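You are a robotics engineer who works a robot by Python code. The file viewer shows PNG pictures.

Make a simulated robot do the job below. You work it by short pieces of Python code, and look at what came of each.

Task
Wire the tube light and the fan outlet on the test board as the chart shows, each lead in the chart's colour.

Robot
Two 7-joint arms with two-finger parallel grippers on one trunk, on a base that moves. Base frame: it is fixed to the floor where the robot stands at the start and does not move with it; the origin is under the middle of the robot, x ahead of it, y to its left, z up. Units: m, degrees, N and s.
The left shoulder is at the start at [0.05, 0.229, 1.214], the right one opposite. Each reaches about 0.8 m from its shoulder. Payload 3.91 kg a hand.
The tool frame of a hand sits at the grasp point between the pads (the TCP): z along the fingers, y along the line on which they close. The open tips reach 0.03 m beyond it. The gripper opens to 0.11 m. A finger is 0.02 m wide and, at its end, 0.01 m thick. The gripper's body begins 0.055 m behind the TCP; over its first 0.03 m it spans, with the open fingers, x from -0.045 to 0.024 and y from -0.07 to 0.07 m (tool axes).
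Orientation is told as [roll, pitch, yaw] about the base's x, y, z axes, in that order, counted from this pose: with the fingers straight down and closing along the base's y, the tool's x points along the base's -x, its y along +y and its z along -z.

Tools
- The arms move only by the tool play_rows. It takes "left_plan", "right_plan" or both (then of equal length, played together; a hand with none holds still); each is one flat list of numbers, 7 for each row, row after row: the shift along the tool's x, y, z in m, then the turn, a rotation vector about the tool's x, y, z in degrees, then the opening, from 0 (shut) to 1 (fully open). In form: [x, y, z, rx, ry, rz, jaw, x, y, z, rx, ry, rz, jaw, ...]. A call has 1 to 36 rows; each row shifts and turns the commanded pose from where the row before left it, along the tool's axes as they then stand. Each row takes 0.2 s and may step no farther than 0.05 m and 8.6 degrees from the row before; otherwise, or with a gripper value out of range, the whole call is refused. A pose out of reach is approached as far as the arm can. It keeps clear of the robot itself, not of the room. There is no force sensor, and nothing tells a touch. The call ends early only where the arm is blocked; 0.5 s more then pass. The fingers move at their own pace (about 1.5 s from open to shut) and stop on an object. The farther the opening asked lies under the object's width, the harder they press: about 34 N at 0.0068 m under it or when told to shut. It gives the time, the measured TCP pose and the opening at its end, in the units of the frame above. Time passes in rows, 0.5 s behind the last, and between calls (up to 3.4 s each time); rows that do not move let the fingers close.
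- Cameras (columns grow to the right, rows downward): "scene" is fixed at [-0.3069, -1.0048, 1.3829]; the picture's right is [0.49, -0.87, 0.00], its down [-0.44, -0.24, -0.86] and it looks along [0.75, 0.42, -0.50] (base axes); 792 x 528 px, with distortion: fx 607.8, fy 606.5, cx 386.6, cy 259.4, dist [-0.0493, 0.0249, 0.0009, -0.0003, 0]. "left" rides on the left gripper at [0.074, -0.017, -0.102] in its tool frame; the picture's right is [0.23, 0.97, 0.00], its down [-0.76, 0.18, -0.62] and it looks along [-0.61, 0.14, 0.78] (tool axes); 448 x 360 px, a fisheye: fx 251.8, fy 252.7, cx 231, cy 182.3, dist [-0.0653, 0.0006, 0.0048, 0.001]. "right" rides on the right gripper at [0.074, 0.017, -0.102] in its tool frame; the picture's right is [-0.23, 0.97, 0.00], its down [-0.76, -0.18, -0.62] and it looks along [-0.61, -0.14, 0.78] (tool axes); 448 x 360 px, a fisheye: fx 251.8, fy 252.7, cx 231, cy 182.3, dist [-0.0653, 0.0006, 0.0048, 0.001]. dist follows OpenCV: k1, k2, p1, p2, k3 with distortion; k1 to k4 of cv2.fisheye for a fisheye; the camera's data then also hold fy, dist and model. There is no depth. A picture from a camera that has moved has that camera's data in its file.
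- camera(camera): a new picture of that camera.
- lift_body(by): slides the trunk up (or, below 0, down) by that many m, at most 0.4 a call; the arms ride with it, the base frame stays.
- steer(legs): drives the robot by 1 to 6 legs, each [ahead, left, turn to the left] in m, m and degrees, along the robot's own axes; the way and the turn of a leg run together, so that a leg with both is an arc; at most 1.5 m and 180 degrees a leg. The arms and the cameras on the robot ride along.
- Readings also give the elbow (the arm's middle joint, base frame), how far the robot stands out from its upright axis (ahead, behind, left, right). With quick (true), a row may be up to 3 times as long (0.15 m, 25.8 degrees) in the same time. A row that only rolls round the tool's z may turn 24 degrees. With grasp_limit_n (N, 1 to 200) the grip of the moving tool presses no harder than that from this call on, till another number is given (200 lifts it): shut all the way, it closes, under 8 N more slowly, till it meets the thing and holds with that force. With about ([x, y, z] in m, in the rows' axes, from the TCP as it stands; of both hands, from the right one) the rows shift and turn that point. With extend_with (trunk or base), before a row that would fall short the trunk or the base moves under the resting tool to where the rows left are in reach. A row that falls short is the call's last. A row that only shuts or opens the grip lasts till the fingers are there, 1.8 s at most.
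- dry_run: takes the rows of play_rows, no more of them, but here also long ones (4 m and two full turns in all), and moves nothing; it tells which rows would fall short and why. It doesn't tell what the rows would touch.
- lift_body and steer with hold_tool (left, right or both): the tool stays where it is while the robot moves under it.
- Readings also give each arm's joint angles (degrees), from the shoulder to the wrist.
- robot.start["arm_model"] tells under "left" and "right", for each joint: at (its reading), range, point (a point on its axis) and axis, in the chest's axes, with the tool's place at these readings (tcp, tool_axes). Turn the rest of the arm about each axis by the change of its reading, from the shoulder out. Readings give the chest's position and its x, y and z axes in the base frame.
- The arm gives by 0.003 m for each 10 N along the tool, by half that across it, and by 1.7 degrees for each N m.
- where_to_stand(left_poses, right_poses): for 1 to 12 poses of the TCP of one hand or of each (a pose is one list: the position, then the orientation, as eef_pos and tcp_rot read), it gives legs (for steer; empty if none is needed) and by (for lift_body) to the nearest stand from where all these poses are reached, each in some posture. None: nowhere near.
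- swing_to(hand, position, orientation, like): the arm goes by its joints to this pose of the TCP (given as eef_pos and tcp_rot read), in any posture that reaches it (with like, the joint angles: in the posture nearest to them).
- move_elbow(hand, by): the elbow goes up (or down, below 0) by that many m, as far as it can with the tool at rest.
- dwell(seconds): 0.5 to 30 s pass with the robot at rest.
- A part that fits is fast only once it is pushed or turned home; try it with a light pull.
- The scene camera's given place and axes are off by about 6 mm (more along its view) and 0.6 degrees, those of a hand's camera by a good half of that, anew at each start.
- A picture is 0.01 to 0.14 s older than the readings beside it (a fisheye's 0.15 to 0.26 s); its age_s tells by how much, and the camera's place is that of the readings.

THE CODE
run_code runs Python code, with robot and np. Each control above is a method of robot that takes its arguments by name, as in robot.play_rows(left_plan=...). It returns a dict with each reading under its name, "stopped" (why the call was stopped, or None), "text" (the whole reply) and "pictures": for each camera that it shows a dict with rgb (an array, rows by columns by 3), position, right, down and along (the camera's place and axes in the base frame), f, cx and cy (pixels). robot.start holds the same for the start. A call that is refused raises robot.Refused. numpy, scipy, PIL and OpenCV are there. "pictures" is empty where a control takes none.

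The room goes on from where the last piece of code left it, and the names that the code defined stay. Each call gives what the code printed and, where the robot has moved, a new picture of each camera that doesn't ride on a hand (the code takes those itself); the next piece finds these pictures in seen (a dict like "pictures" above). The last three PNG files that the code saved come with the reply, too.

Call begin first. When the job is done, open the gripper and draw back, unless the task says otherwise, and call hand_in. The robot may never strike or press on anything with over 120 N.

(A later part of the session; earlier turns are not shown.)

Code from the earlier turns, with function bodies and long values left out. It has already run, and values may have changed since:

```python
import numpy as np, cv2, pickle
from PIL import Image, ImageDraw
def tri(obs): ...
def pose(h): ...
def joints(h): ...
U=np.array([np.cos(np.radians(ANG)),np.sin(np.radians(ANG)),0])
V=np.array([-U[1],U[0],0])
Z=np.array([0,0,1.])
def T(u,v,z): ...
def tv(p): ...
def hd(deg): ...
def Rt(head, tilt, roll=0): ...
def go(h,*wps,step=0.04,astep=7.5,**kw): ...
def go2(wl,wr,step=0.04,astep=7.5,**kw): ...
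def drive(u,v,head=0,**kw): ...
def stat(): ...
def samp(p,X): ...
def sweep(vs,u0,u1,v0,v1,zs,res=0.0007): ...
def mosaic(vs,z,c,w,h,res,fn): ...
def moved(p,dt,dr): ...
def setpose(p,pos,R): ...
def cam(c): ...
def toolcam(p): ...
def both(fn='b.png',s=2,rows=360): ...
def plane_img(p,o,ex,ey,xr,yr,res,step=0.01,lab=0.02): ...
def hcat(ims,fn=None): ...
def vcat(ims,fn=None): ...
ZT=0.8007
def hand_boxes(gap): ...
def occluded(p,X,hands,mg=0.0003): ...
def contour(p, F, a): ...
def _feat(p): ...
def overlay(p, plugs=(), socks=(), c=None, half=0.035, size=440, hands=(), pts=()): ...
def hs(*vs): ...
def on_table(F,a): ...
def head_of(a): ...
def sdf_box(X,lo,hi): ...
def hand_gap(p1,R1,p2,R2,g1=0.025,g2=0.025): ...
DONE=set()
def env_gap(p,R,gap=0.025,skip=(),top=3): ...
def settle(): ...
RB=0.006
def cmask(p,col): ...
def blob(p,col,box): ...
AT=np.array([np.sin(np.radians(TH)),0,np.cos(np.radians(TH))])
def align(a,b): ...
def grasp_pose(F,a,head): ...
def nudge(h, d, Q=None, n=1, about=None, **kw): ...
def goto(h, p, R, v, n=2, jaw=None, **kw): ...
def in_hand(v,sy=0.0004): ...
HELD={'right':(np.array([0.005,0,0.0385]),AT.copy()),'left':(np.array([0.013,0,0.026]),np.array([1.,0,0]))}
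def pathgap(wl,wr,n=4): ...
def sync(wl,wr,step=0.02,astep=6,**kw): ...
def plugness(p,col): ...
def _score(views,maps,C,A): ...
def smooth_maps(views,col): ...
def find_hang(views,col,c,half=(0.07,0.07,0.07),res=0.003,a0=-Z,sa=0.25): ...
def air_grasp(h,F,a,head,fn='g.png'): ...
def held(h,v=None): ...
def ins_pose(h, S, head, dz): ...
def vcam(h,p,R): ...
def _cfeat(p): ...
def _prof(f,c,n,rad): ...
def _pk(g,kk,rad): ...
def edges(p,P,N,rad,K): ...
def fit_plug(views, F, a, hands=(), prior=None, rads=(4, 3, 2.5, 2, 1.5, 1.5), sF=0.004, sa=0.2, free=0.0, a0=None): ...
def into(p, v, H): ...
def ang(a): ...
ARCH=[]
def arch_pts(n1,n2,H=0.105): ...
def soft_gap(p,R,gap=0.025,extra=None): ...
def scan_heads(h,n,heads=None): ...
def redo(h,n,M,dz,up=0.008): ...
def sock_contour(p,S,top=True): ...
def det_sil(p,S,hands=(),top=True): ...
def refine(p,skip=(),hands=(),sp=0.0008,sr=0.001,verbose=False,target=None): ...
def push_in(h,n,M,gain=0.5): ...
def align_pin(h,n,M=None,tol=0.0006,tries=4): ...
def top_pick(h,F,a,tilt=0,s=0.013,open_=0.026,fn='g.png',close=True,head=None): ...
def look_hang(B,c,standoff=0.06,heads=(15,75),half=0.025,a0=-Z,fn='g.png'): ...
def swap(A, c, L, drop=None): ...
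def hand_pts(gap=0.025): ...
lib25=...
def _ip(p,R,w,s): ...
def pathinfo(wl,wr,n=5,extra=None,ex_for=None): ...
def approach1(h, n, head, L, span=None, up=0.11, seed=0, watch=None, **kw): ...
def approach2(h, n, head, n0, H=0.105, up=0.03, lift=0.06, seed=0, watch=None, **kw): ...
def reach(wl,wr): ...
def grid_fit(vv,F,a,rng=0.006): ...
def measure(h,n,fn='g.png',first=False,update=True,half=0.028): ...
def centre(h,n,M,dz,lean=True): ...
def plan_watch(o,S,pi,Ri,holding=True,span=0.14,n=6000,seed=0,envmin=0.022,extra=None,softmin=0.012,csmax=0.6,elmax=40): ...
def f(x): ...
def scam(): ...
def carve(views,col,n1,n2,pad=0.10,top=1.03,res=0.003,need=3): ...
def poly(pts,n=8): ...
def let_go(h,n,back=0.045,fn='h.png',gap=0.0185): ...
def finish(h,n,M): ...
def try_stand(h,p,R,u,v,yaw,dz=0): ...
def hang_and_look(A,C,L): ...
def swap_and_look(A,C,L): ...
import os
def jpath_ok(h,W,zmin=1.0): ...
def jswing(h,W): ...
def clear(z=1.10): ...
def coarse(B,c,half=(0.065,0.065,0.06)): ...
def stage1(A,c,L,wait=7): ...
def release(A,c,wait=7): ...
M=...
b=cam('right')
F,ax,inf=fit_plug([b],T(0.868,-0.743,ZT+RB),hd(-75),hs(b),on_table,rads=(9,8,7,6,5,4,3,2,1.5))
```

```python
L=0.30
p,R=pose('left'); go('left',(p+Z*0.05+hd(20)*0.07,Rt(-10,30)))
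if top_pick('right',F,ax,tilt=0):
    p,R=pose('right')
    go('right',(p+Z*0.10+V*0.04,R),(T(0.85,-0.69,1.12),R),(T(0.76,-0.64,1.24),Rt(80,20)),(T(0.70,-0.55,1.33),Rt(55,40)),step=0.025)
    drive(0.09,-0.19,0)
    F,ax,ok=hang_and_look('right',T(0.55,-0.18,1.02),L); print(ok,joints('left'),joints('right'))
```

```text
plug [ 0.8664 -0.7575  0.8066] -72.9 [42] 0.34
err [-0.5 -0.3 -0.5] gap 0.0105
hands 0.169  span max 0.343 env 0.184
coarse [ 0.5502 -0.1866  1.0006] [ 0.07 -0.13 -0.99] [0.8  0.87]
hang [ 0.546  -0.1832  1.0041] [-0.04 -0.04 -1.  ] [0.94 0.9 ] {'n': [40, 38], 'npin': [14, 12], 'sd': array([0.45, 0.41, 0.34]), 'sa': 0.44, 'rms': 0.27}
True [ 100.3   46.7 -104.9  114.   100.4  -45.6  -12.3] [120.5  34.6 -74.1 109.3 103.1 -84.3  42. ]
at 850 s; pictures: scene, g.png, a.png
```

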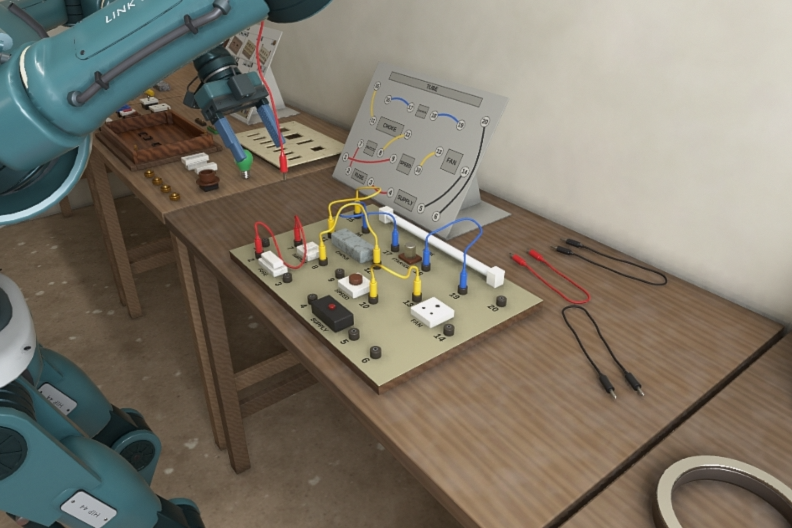

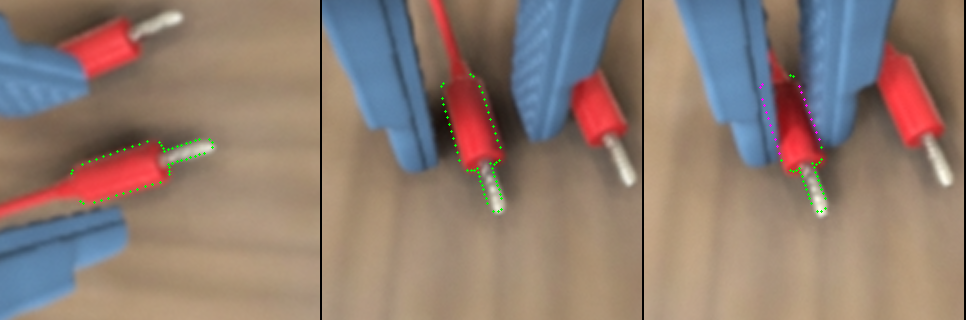

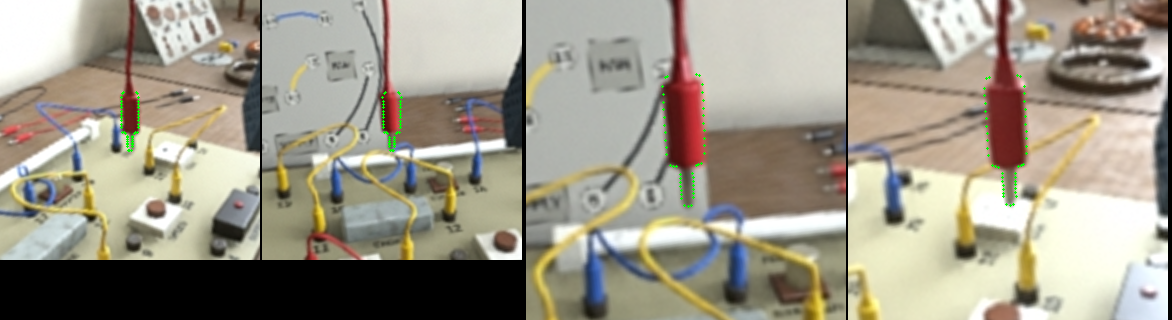

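```python
ok=air_grasp('left',F,ax,-45); print(ok)
if ok: F,ax,ok=swap_and_look('right',T(0.575,-0.18,1.05),L); print(ok)
```

```text
gap to other hand 0.093 [(0.1406, 7)]
err [0.1 0.2 1.4] gap 0.0104 held (array([ 0.0086, -0.    ,  0.0376]), array([ 0.5738, -0.    ,  0.819 ]))
True
hands 0.084  span max 0.250 env 0.136
coarse [ 0.5553 -0.1811  1.0218] [-0.17  0.32 -0.93] [0.97 0.85]
hang [ 0.5525 -0.1818  1.0228] [-0.15  0.34 -0.93] [0.91 0.94] {'n': [22, 23], 'npin': [6, 0], 'sd': array([0.61, 0.45, 0.53]), 'sa': 1.01, 'rms': 0.37}
True
at 876 s; pictures: scene, g.png, a.png
```

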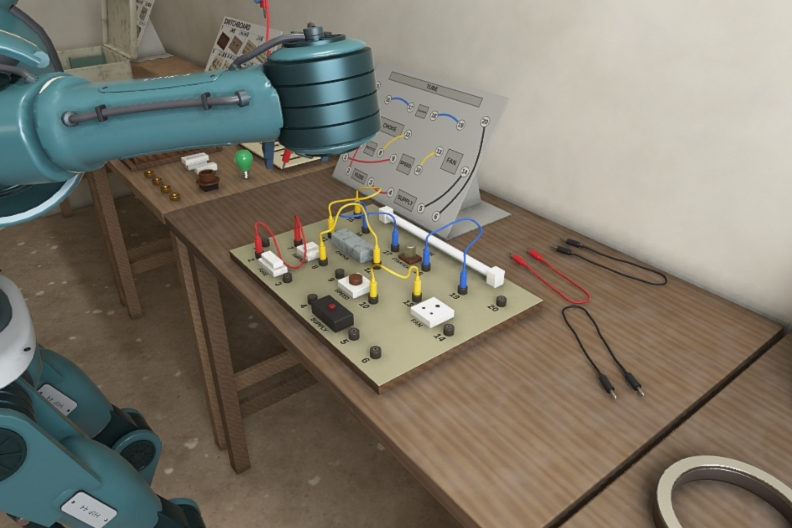

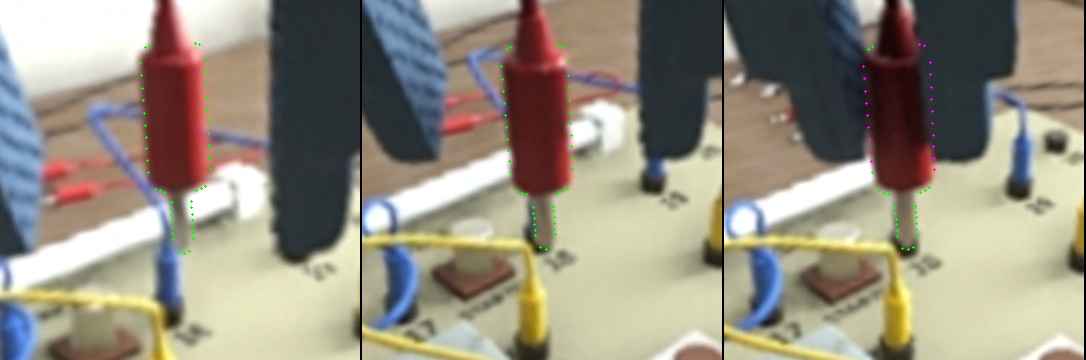

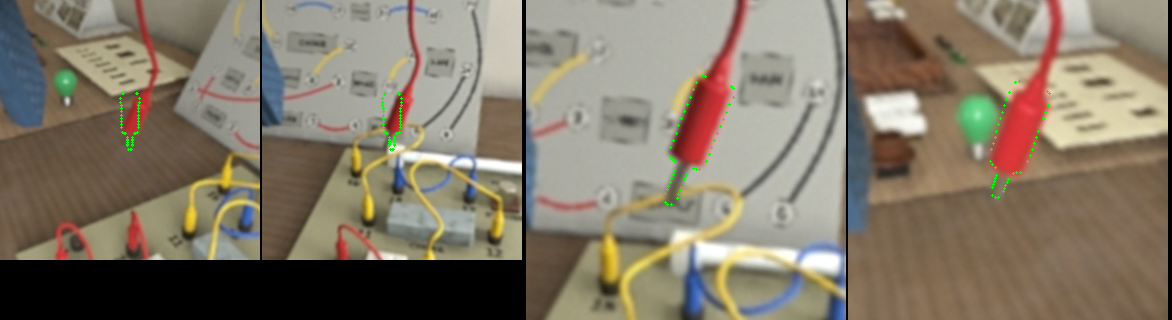

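```python
ok=air_grasp('right',F,ax,45); print(ok)
scan_heads('right',9,[0,15,30,45,60,75]); scan_heads('left',1,[30,45,60,75,90,105])
```

```text
gap to other hand 0.120 [(0.1454, 8)]
err [-0.2  0.6 -0. ] gap 0.0106 held (array([ 0.008 , -0.    ,  0.0372]), array([0.5723, 0.    , 0.8201]))
True
0 [(0.0045, 'speed'), (0.0199, 8)] soft 0.024 ik True 36.0
15 [(0.0038, 'speed'), (0.0222, 8)] soft 0.028 ik True 34.0
30 [(0.0045, 'speed'), (0.0244, 8)] soft 0.028 ik True 33.0
45 [(0.0066, 'speed'), (0.0214, 10)] soft 0.015 ik True 32.0
60 [(0.0101, 'speed'), (0.0234, 10)] soft 0.026 ik True 31.0
75 [(0.0114, 'speed'), (0.026, 'choke')] soft -0.006 ik True 37.0
-30 [(0.008, 2), (0.0358, 'table')] soft 0.015 ik True 25.0
-45 [(0.0111, 2), (0.0356, 'fuse')] soft 0.017 ik True 27.0
-60 [(0.013, 2), (0.0358, 'table')] soft 0.024 ik True 26.0
-75 [(0.0134, 2), (0.0343, 7)] soft 0.027 ik True 31.0
-90 [(0.0175, 2), (0.0312, 7)] soft 0.030 ik True 40.0
-105 [(0.0232, 2), (0.0308, 7)] soft 0.035 ik True 45.0
at 881 s; pictures: scene, g.png
```

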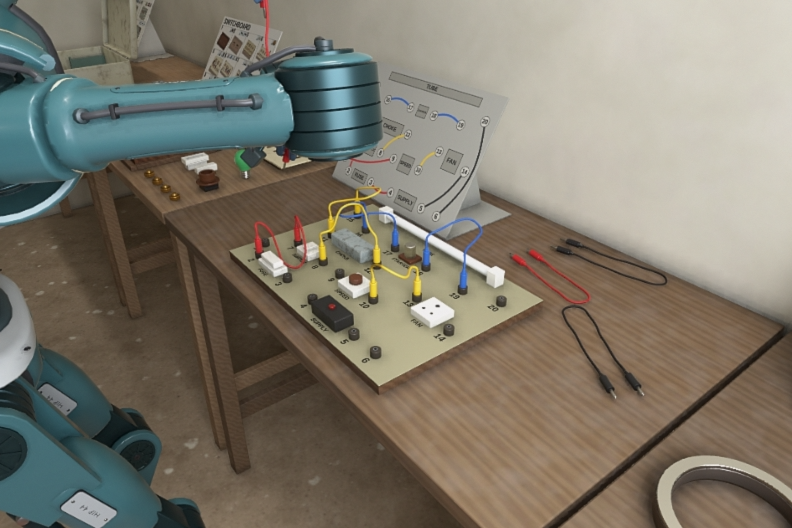

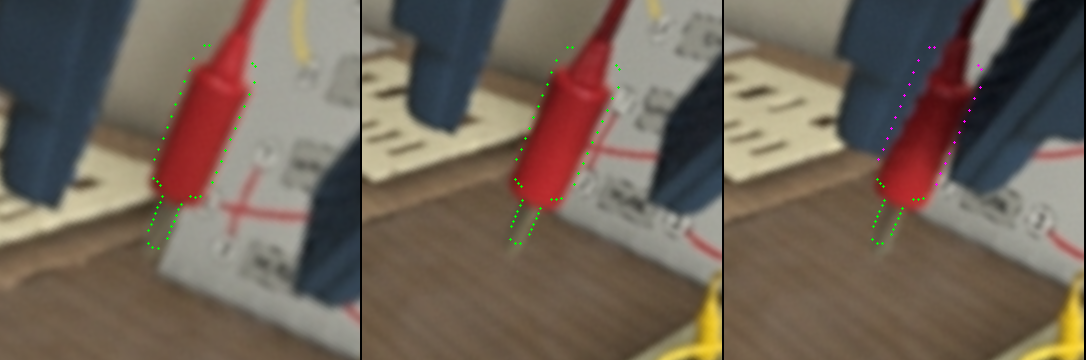

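```python
HELD['right']=(HELD['right'][0]+AT*0.002,HELD['right'][1])
if approach1('right',9,28,L,softmin=0.02): M=align_pin('right',9); print(joints('left'),joints('right'))
```

```text
watch [ 0.616 -0.158  0.91 ] head -53 tilt 35 D 0.239 el 31 cos 0.04
{'hands': np.float64(0.029), 'span': np.float64(0.22), 'env': np.float64(0.022), 'softL': np.float64(0.023), 'softR': np.float64(0.029)}
tip [ 3.42 -1.83 11.28] lean [-0.8 -0.4] n [7, 20] [0, 8] 0.21 sock [0.06, 0.07] [0.19, 0.07] held [ 8.5 -0.7 41.1] 36.1
tip [-0.23  0.64  7.35] lean [-1.1 -0.6] n [12, 20] [6, 8] 0.2 sock [0.18, 0.13] [0.09] held [ 8.4 -0.9 41.1] 36.5
tip [-0.4  -0.33  2.31] lean [-1.2 -0.8] n [17, 25] [10, 12] 0.25 sock [0.15, 0.03] [0.14, 0.05] held [ 8.5 -0.8 41.4] 37.7
[  89.1   27.5 -114.4   92.2   75.2  -31.9   21.1] [  83.7   35.9 -114.4  108.5   36.9  -46.6   71.3]
at 889 s; pictures: scene, a.png
```

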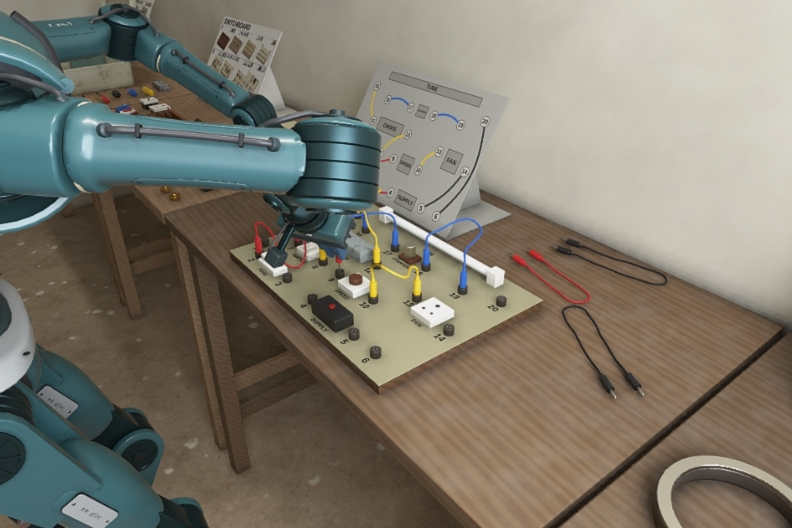

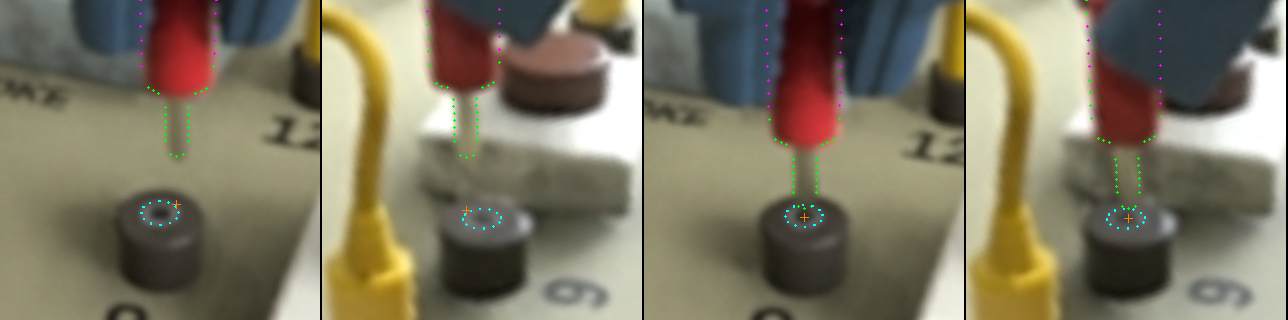

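```python
src=lib25[lib25.index('def approach2'):].replace("w={h:[(ph,Rh),_ip(ph,Rh,(top,Ri),0.4),","p1=ph.copy(); p1[2]=max(ph[2],top[2])\n        w={h:[(p1,Rh),_ip(p1,Rh,(top,Ri),0.5),")
open('lib.py','a').write(src); exec(src)
if finish('right',9,M) and approach2('left',1,-75,9,H=0.07,up=0.07,softmin=0.02): M=align_pin('left',1); print(joints('left'),joints('right'))
```

```text
tip [-0.13  1.17 -1.51] lean [-1.3 -1.1] n [15, 20] [8, 8] 0.21 sock [0.13] [0.12] held [ 8.6 -0.8 41.4] 38.1
NOT IN
FAILED 9
at 892 s; pictures: scene, g.png
```

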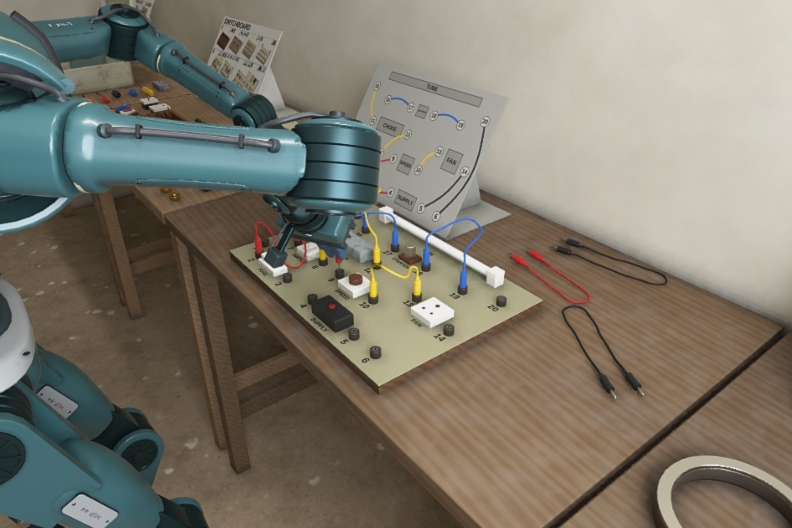

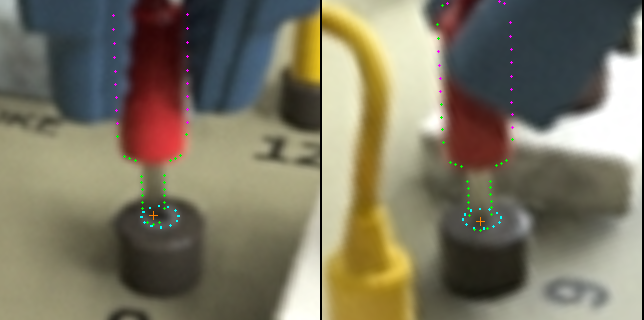

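```python
M=measure('right',9,None); M=align_pin('right',9,M)
ok=finish('right',9,M)
```

```text
tip [-0.62  0.44  1.83] lean [-1.5 -0.9] n [17, 22] [10, 10] 0.3 sock [0.17, 0.08] [0.15, 0.09] held [ 8.6 -0.8 41.3] 38.1
tip [ 0.99 -0.02  5.76] lean [0.2 0.3] n [12, 23] [6, 10] 0.24 sock [0.12, 0.12] [0.08, 0.06] held [ 8.3 -0.8 41.4] 38.0
tip [0.51 0.11 4.68] lean [-0.1  0.2] n [13, 25] [6, 12] 0.27 sock [0.2, 0.33] [0.11, 0.02] held [ 8.4 -0.8 41.2] 38.2
tip [-0.26  1.33 -1.34] lean [-0.   0.1] n [17, 17] [10, 4] 0.2 sock [0.21] [0.09] held [ 8.6 -0.8 41.4] 38.5
NOT IN
FAILED 9
at 899 s; pictures: scene, a.png, g.png
```

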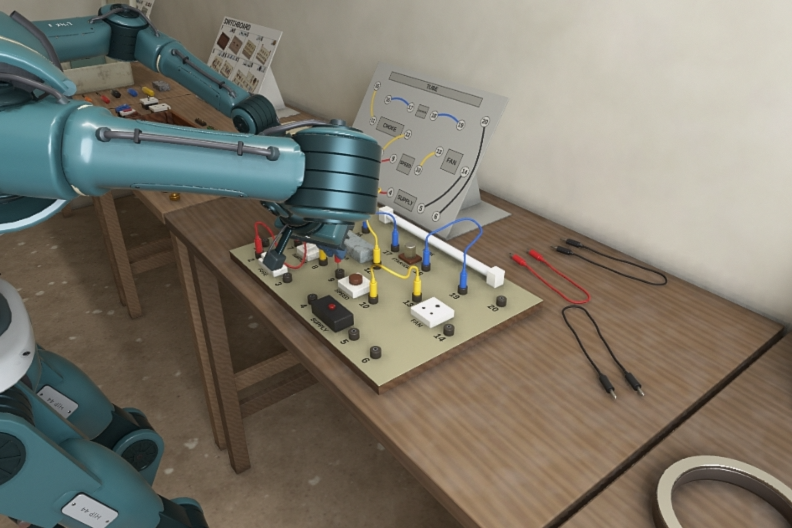

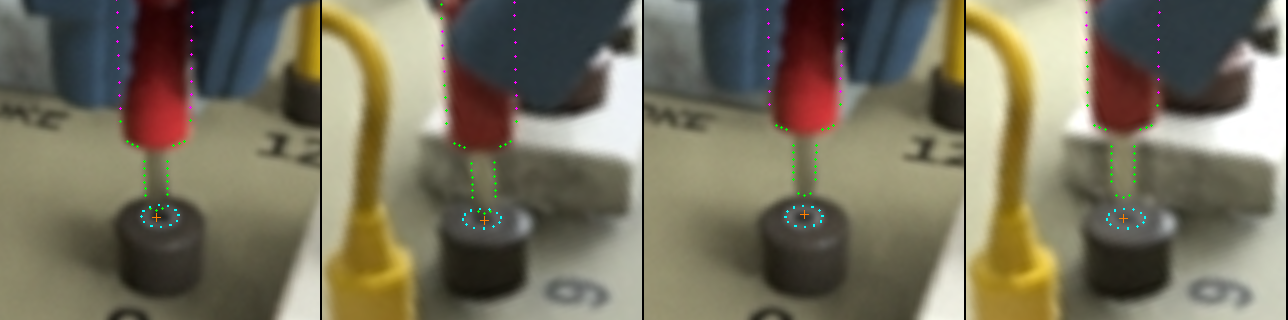

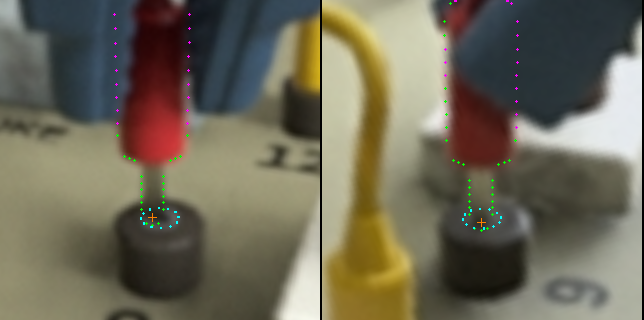

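```python
lib35=r'''
def push_in(h,n,M,gain=0.5,bias=np.zeros(3)):
    z0=M['e'][2]; d=z0+0.0042; cmd=d; F0=M['Ft']; lat=-gain*M['e']*[1,1,0]+bias; p,R=pose(h)
    go(h,(p+lat-Z*0.001,None,None,1),(p+lat-Z*d,None,None,6)); settle(); DONE.add(n); M1=measure(h,n,None,update=False)
    for k in range(3):
        if M1['e'][2]<-0.0024 or np.linalg.norm(M1['Ft']-F0)>0.0015 or np.linalg.norm(M1['e'][:2])>0.003: break
        dz=0.001 if np.linalg.norm(M1['e'][:2])<0.0005 else 0
        nudge(h,-M1['e']*[1,1,0]-Z*dz,n=3); cmd+=dz; settle(); M1=measure(h,n,None,update=False)
    if M1['e'][2]>-0.0024 or np.linalg.norm(M1['Ft']-F0)>0.0015:
        print('NOT IN'); nudge(h,Z*cmd,n=3); settle(); DONE.discard(n); hcat(M1['ims'],'g.png'); return False
    nudge(h,-Z*0.017,n=12); cmd+=0.017; settle(); M=measure(h,n,None,update=False)
    for k in range(4):
        prev=M['e'][2]; lag=cmd-(z0-prev)
        if np.linalg.norm(M['Ft']-F0)>0.002 or lag>0.011: print('SLIP or stuck, lag',lag); break
        d=max(0.0015,min(0.004,0.0162+prev+0.002)); nudge(h,-Z*d,n=3); cmd+=d; settle(); M=measure(h,n,None,update=False)
        if M['e'][2]<-0.0157 and prev<-0.0157: break
    lag=cmd-(z0-M['e'][2])-np.linalg.norm(M['Ft']-F0); print('lag mm %.1f'%(lag*1000))
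    nudge(h,Z*max(0,lag-0.001),n=3); settle(); M=measure(h,n,None,update=False)
    hcat(M1['ims']+M['ims'],'g.png')
    return M['e'][2]<-0.0156
def finish(h,n,M,**kw):
    ok=push_in(h,n,M,**kw)
    if ok:
        g=np.array(Image.open('g.png')); let_go(h,n); hcat([g[:,644:],Image.open('h.png')],'g.png'); os.remove('h.png')
    print('done' if ok else 'FAILED',n); return ok
'''
open('lib.py','a').write(lib35); exec(lib35)
M=measure('right',9,None)
ok=finish('right',9,M,gain=0.8,bias=-V*0.0005)
```

```text
tip [-1.35  1.58  3.65] lean [0.  0.3] n [19, 25] [12, 12] 0.23 sock [0.15, 0.18] [0.05, 0.04] held [ 8.5 -0.8 41.4] 38.1
tip [-0.32  0.   -2.95] lean [-0.   0.5] n [13, 21] [6, 8] 0.31 sock [0.12] [0.07] held [ 8.5 -0.6 41.5] 38.2
tip [ -0.01  -0.12 -16.14] lean [0.  0.5] n [7, 12] [0, 0] 0.14 sock [0.16] [0.11] held [ 8.6 -0.6 41.7] 38.4
tip [  0.02  -0.17 -16.22] lean [0.1 0.3] n [7, 16] [0, 4] 0.19 sock [0.13] [0.18] held [ 8.6 -0.6 41.8] 38.6
lag mm 6.6
tip [  0.05  -0.2  -16.07] lean [-0.1  0.3] n [7, 12] [0, 0] 0.13 sock [0.12] [0.15] held [ 8.6 -0.7 41.7] 38.4
seated 9 [ 0.2 -0.9 -0.8] [ 0.4 -0.7] [29, 28]
done 9
at 909 s; pictures: scene, g.png
```

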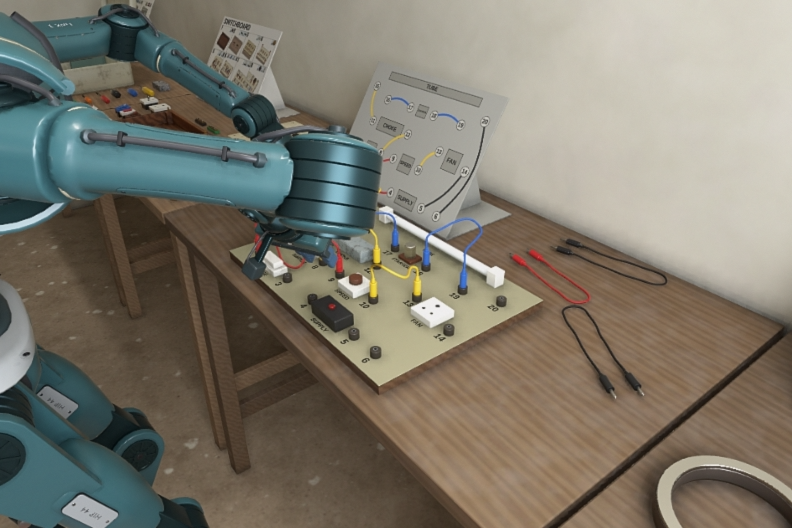

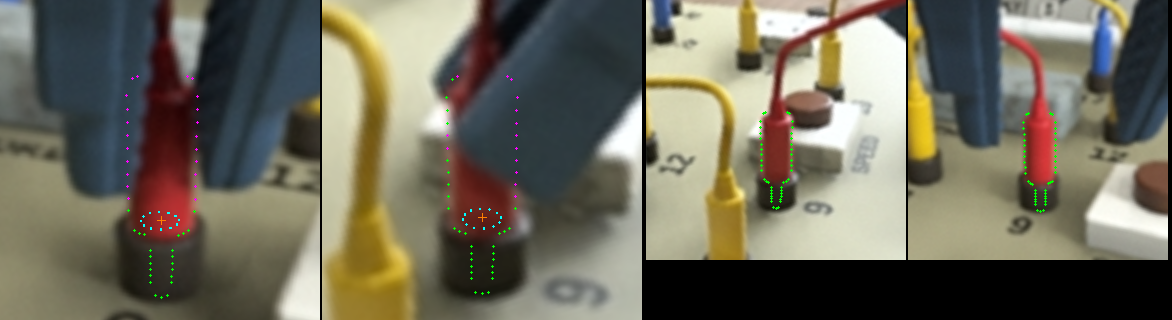

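```python
if approach2('left',1,-80,9,H=0.07,up=0.07,softmin=0.02): M=align_pin('left',1); print(joints('left'),joints('right'))
```

```text
watch [ 0.478 -0.196  0.893] head 1 tilt 46 D 0.229 el 21 cos 0.20
{'hands': np.float64(0.06), 'span': np.float64(0.16), 'env': np.float64(0.016), 'softL': np.float64(0.025), 'softR': np.float64(0.032)}
tip [-2.22 -1.61 11.89] lean [-0.  -0.3] n [18, 18] [12, 6] 0.29 sock [0.07, 0.03] [0.06] held [ 7.  -0.3 38.8] 34.9
tip [-0.16 -1.16  5.85] lean [ 0.2 -0.8] n [18, 12] [12, 0] 0.27 sock [0.09, 0.1] [0.08] held [ 6.8 -0.2 38.8] 34.4
tip [ 1.01 -0.51  3.58] lean [ 0.1 -0.5] n [18, 15] [12, 0] 0.31 sock [0.04, 0.03] [0.08] held [ 7.1 -0.3 38.8] 34.7
tip [ 0.44 -0.24  3.07] lean [ 0.2 -0.4] n [18, 13] [12, 0] 0.25 sock [0.06, 0.12] [0.06] held [ 7.3 -0.3 38.1] 34.7
[  79.4   47.7 -109.1  100.2  101.2  -34.6  -40. ] [  66.2   15.6 -108.5  116.2   14.6  -94.4  109.3]
at 917 s; pictures: scene, a.png
```

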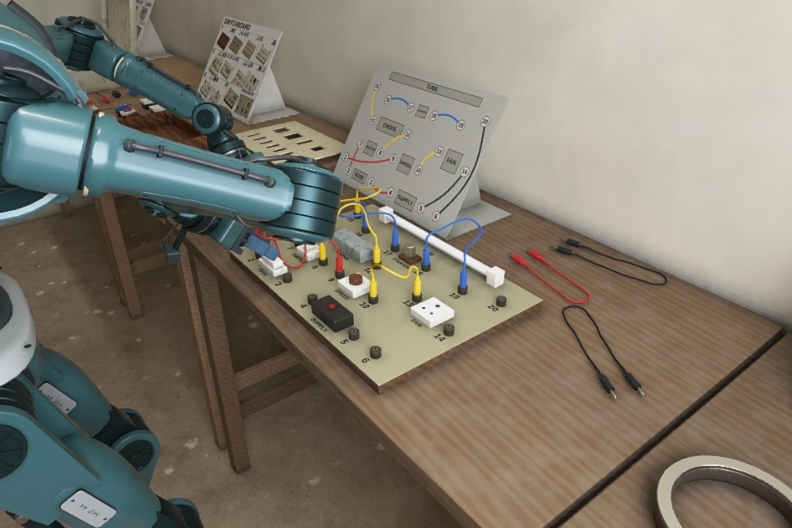

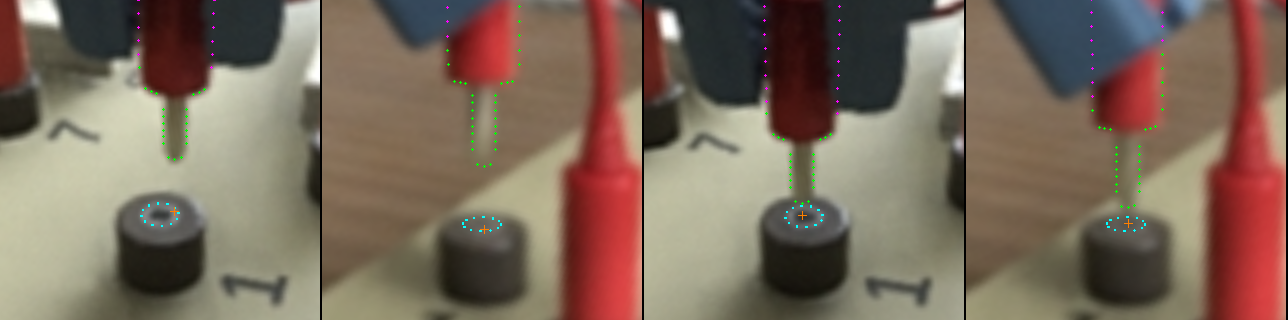

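```python
if finish('left',1,M):
    clear(); print(joints('left'),joints('right'))
    go2([(T(0.50,-0.10,1.04),Rt(-20,15))],[(T(0.50,-0.38,1.04),Rt(20,15))]); a,b=both(rows=240)
```

```text
tip [ 0.03  0.36 -4.17] lean [0.2 0.3] n [14, 23] [8, 10] 0.24 sock [0.07] [0.07] held [ 7.4 -0.3 37.9] 35.6
tip [  0.14  -0.3  -16.57] lean [-0.  -0.4] n [6, 14] [0, 0] 0.27 sock [0.04] [0.13] held [ 7.5 -0.3 38.6] 35.3
tip [ -0.05   0.05 -16.51] lean [ 0.  -0.1] n [7, 13] [0, 0] 0.23 sock [0.04] [0.12] held [ 7.6 -0.5 38.4] 35.6
lag mm 5.9
tip [  0.07   0.11 -16.44] lean [0.1 0.2] n [6, 13] [0, 0] 0.22 sock [0.03] [0.16] held [ 7.6 -0.3 38.3] 35.6
seated 1 [ 0.1 -0.5 -0.8] [-0.2 -0.8] [30, 30]
done 1
[ 109.4   54.8 -103.6  123.7   80.6  -62.9   42.4] [ 80.8  55.3 -71.5 123.9  73.2 -78.1  37.9]
at 932 s; pictures: scene, g.png, b.png
```

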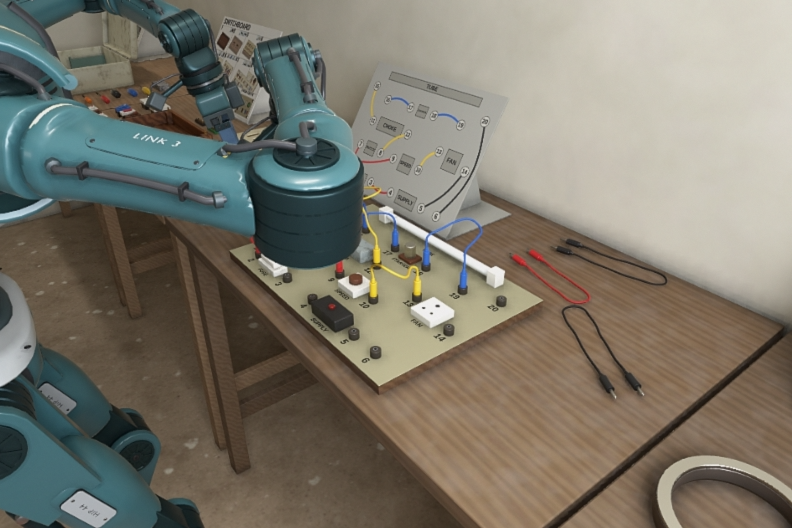

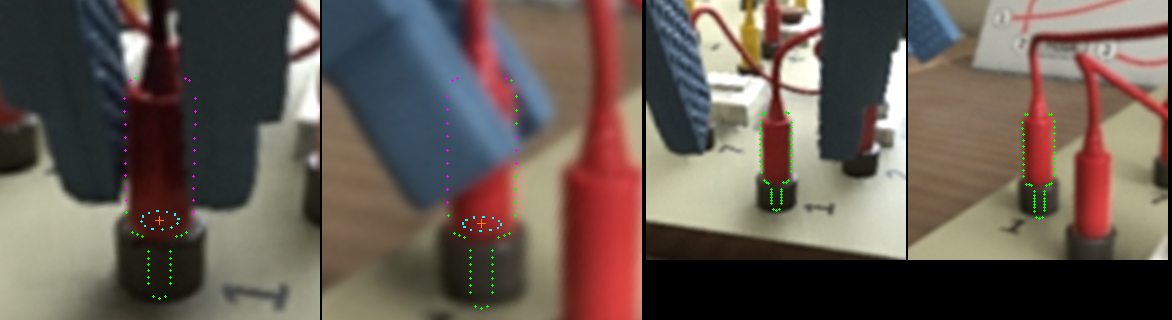

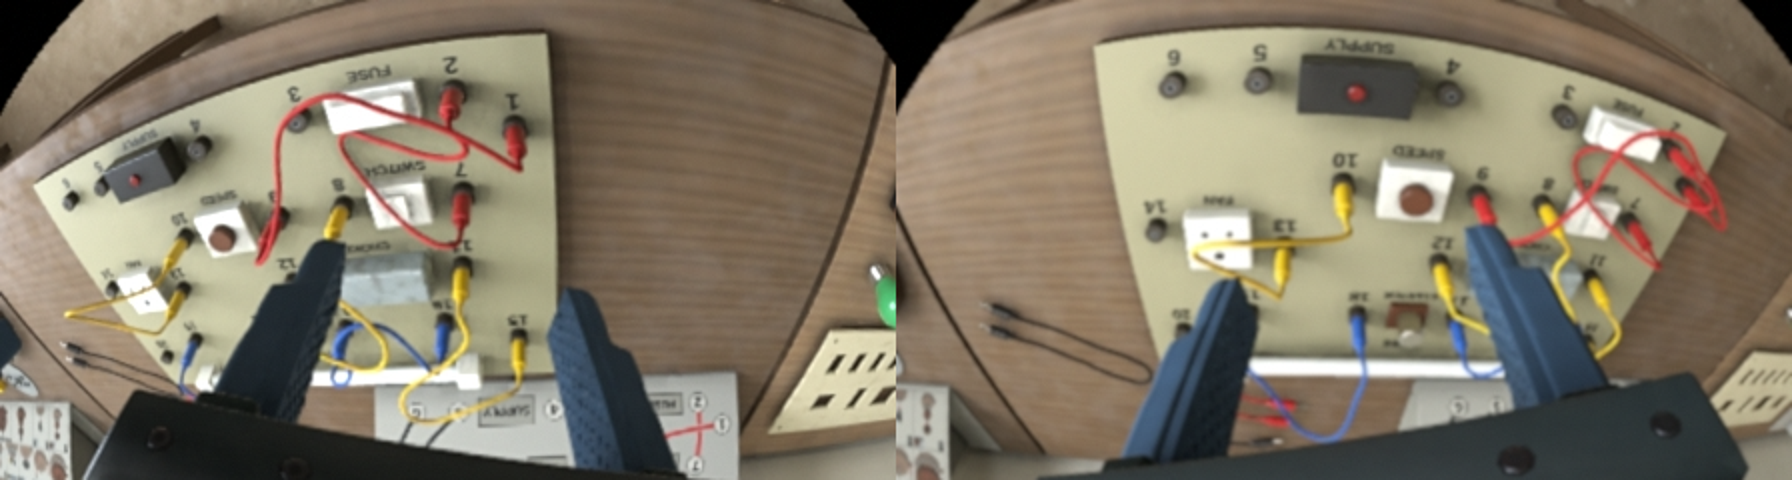

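```python
X,e=tri([(a,(166,48)),(b,(384,66))]); print(tv(X),e)
X,e=tri([(a,(33,157)),(b,(149,125))]); print(tv(X),e)
ARCH.append(poly([(0.544,-0.08,0.865),(0.54,-0.085,0.895),(0.50,-0.165,0.90),(0.53,-0.22,0.90),(0.595,-0.262,0.895),(0.595,-0.2645,0.865)]))
go2([(T(0.55,-0.02,1.12),Rt(-20,30))],[(T(0.58,-0.40,1.12),Rt(0,15))])
drive(0.225,-0.28,28)
go('right',(T(0.80,-0.44,1.10),Rt(-50,0),0.5),(T(0.905,-0.43,1.04),Rt(-102,0)),(T(0.905,-0.43,0.95),Rt(-102,0)),step=0.03); settle(); b=cam('right'); stat()
F,ax,inf=fit_plug([b],T(0.907,-0.392,ZT+RB),hd(79),hs(b),on_table,rads=(8,7,6,5,4,3,2,1.5)); print(tv(F),head_of(ax),inf)
hcat([plane_img(b,T(0,0,ZT+RB),-V,U,(0.32,0.64),(0.82,1.10),0.0006,0.02,0.04),overlay(b,[(F,ax)],size=400)],'g.png');
```

```text
[ 0.4854 -0.1728  0.8732] [array([0. , 0.2]), array([ 0. , -0.2])]
[ 0.5762 -0.4494  0.9193] [array([0.1, 1.1]), array([ 0. , -1.8])]
left uvz [0.5463 0.0897 1.1213] z [ 0.49  0.07 -0.87] x [-0.86 -0.13 -0.5 ] gap 0.0664 q [ 111.   54. -101.  122.   81.  -69.   52.] elb [0.21 0.25 1.29]
right uvz [ 0.9055 -0.4308  0.9487] z [-0.01  0.   -1.  ] x [0.21 0.98 0.  ] gap 0.0554 q [ 72.  56. -74.  64.  81. -86. 137.] elb [ 0.65 -0.59  1.16]
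base [ 0.2237 -0.2806 28.6   ] chest z 1.219 out [0.615, 0.295, 0.53, 0.541] t 942.4
[ 0.9059 -0.3917  0.8067] 78.25664210824955 {'n': [48], 'npin': [18], 'sd': array([0.12, 0.17, 0.43]), 'sa': 1.14, 'rms': 0.18}
at 942 s; pictures: scene, g.png
```

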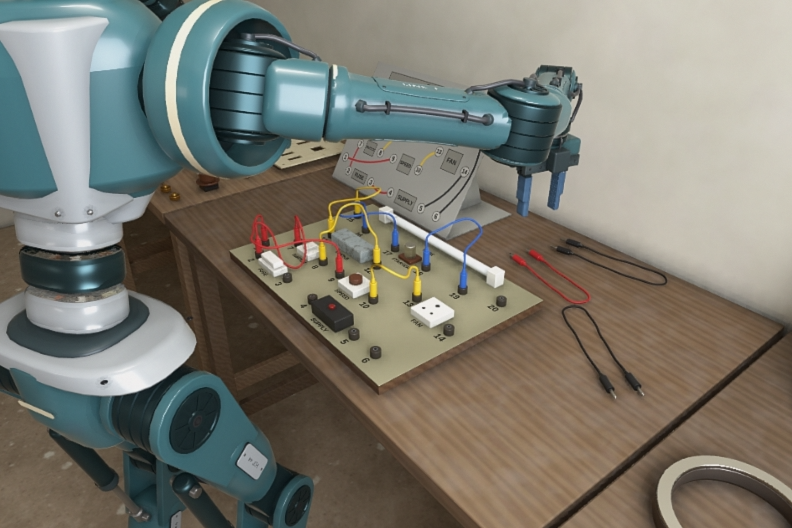

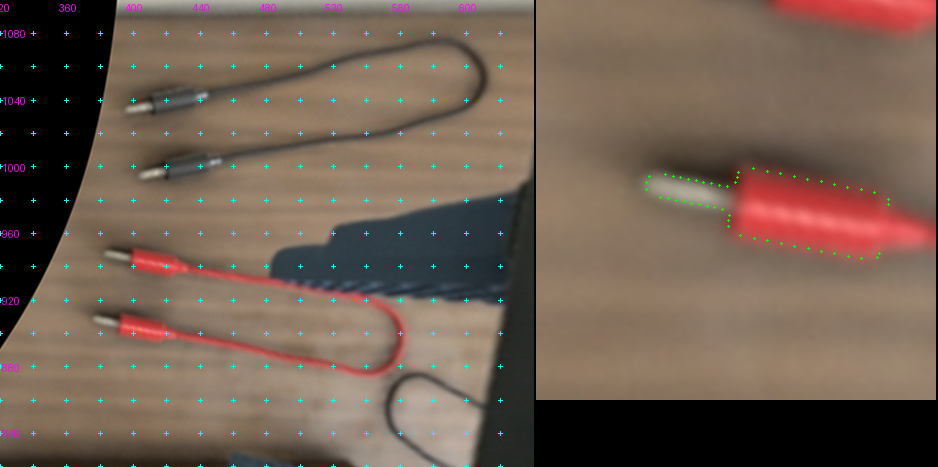

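```python
ARCH[-1]=poly([(0.544,-0.08,0.865),(0.54,-0.085,0.895),(0.485,-0.17,0.875),(0.52,-0.22,0.885),(0.595,-0.262,0.895),(0.595,-0.2645,0.865)])
L=0.30
if top_pick('right',F,ax,tilt=0):
    p,R=pose('right')
    ok=go('right',(p+Z*0.08-V*0.03,R),(T(0.89,-0.53,1.10),R),(T(0.84,-0.60,1.24),Rt(-30,20)),(T(0.76,-0.60,1.33),Rt(40,40)),(T(0.66,-0.45,1.35),Rt(55,40)),step=0.025)
    if ok:
        drive(0.08,-0.27,0)
        F,ax,ok=hang_and_look('right',T(0.54,-0.27,1.03),L); print(ok,joints('left'),joints('right'))
```

```text
plug [ 0.9058 -0.3916  0.8067] 78.2 [45] 0.33
err [ 0.1  0.6 -0.4] gap 0.0105
hands 0.169  span max 0.499 env 0.193
coarse [ 0.5352 -0.2816  1.0006] [-0.03 -0.08 -1.  ] [0.9 0.9]
hang [ 0.5275 -0.2717  1.0126] [-0.1 -0.  -1. ] [0.94 0.92] {'n': [40, 43], 'npin': [10, 14], 'sd': array([0.4 , 0.4 , 0.28]), 'sa': 0.38, 'rms': 0.21}
True [ 102.9   44.1 -108.2  114.   100.3  -43.2   -8.9] [110.5  31.2 -61.  107.6  96.9 -94.5  41.5]
at 979 s; pictures: scene, g.png, a.png
```

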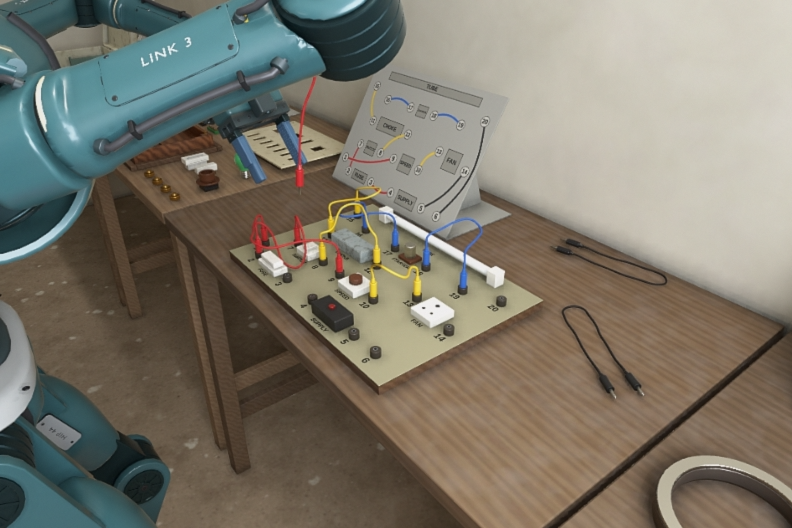

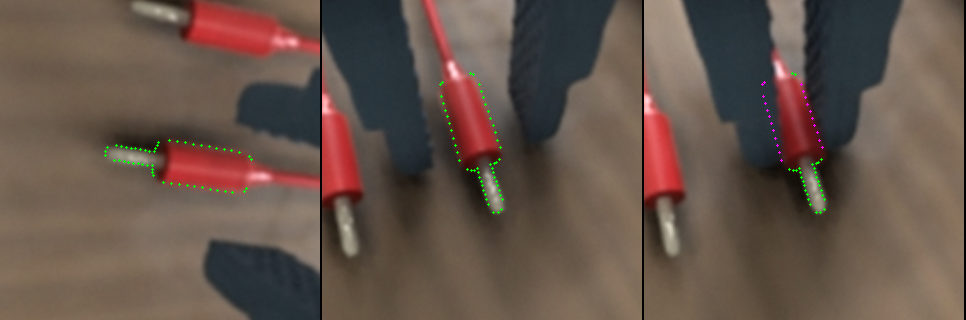

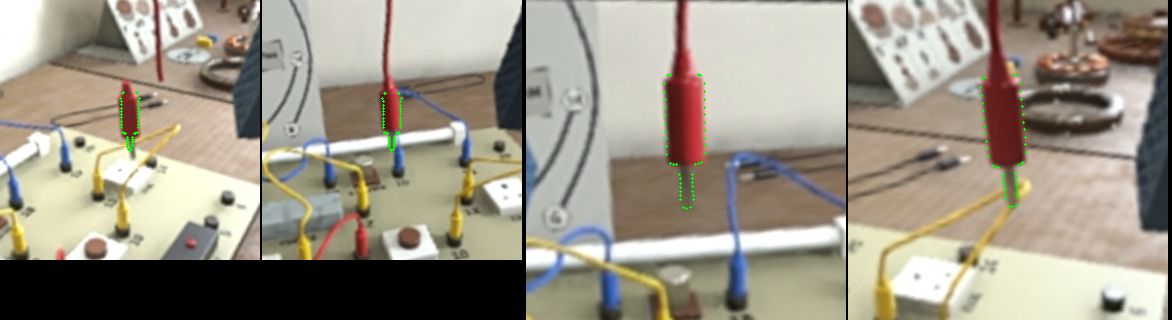

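```python
ok=air_grasp('left',F,ax,-45); print(ok)
if ok: F,ax,ok=swap_and_look('right',T(0.565,-0.27,1.05),L); print(ok)
```

```text
gap to other hand 0.082 [(0.1493, 9)]
err [ 1.  -0.5  0.4] gap 0.0103 held (array([ 0.008 , -0.    ,  0.0376]), array([ 0.5723, -0.    ,  0.82  ]))
True
hands 0.083  span max 0.249 env 0.139
coarse [ 0.5622 -0.2795  1.0203] [-0.47 -0.04 -0.88] [0.94 0.66]
hang [ 0.559  -0.2798  1.0209] [-0.44  0.04 -0.9 ] [0.71 0.95] {'n': [42, 42], 'npin': [12, 14], 'sd': array([0.43, 0.39, 0.33]), 'sa': 0.51, 'rms': 0.28}
True
at 1005 s; pictures: scene, g.png, a.png
```

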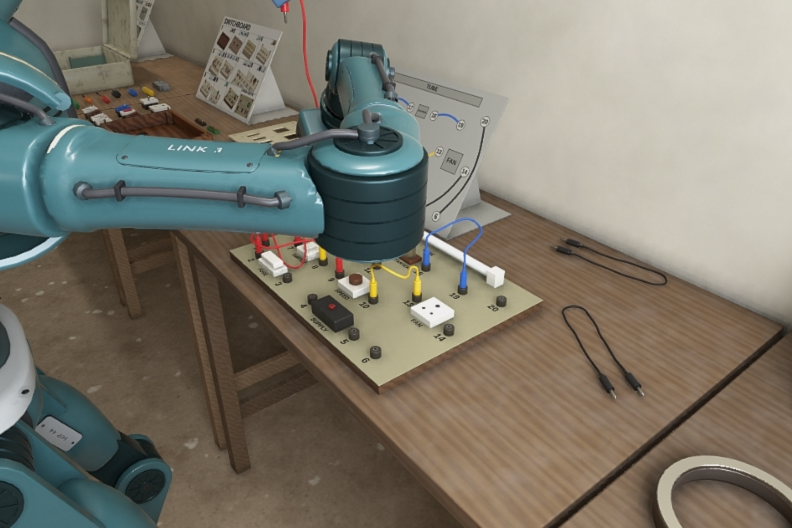

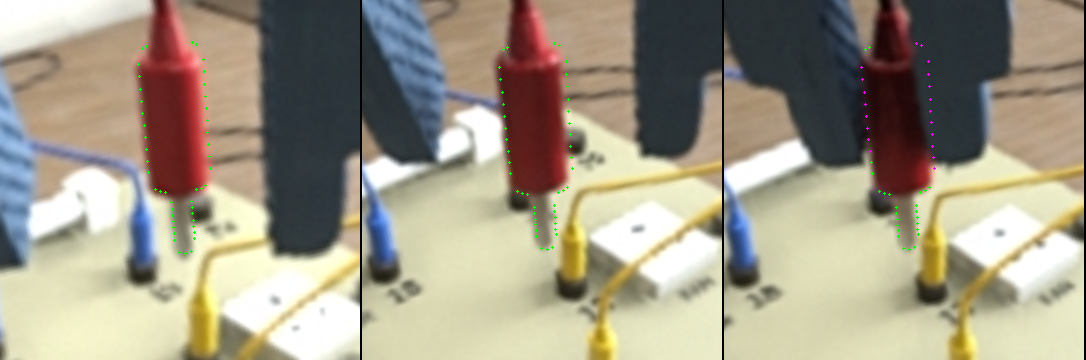

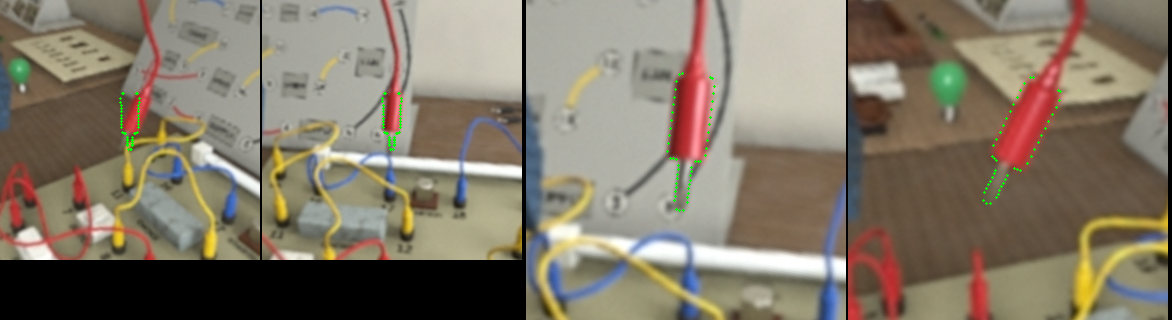

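```python
ok=air_grasp('right',F,ax,45); print(ok)
wl=[(T(0.53,-0.17,1.17),Rt(-40,35)),(T(0.50,-0.17,0.99),Rt(-30,25))]
wr=[(T(0.53,-0.34,1.03),Rt(45,35)),(T(0.50,-0.34,0.99),Rt(30,25))]
print(pathinfo(wl,wr))
if ok and reach(wl,wr):
    sync(wl,wr); settle(); a,b=both(rows=240)
    scan_heads('left',3,[-15,0,15,30]); scan_heads('right',4,[0,15,30,45,60,75])
```

```text
gap to other hand 0.075 [(0.1479, 9)]
err [-1.3  1.  -0.6] gap 0.0105 held (array([ 0.0089, -0.    ,  0.0381]), array([ 0.5793, -0.    ,  0.8151]))
True
{'hands': np.float64(0.048), 'span': np.float64(0.232), 'env': np.float64(0.09), 'softL': np.float64(0.07), 'softR': np.float64(0.106)}
15 [(0.0034, 'fuse'), (0.0355, 'table')] soft 0.003 ik True 29.0
0 [(0.0011, 'fuse'), (0.0355, 'table')] soft -0.002 ik True 26.0
-15 [(0.0003, 'fuse'), (0.0355, 'table')] soft -0.007 ik True 25.0
-30 [(0.0009, 'fuse'), (0.0271, 2)] soft -0.008 ik True 24.0
0 [(0.002, 'supply'), (0.0364, 'table')] soft 0.054 ik True 33.0
15 [(0.0012, 'supply'), (0.0364, 'table')] soft 0.059 ik True 31.0
30 [(0.002, 'supply'), (0.0356, 'speed')] soft 0.066 ik True 30.0
45 [(0.0042, 'supply'), (0.033, 'speed')] soft 0.058 ik True 32.0
60 [(0.0076, 'supply'), (0.0318, 'speed')] soft 0.044 ik True 36.0
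75 [(0.0115, 'supply'), (0.0323, 'speed')] soft 0.027 ik True 34.0
at 1015 s; pictures: scene, g.png, b.png
```

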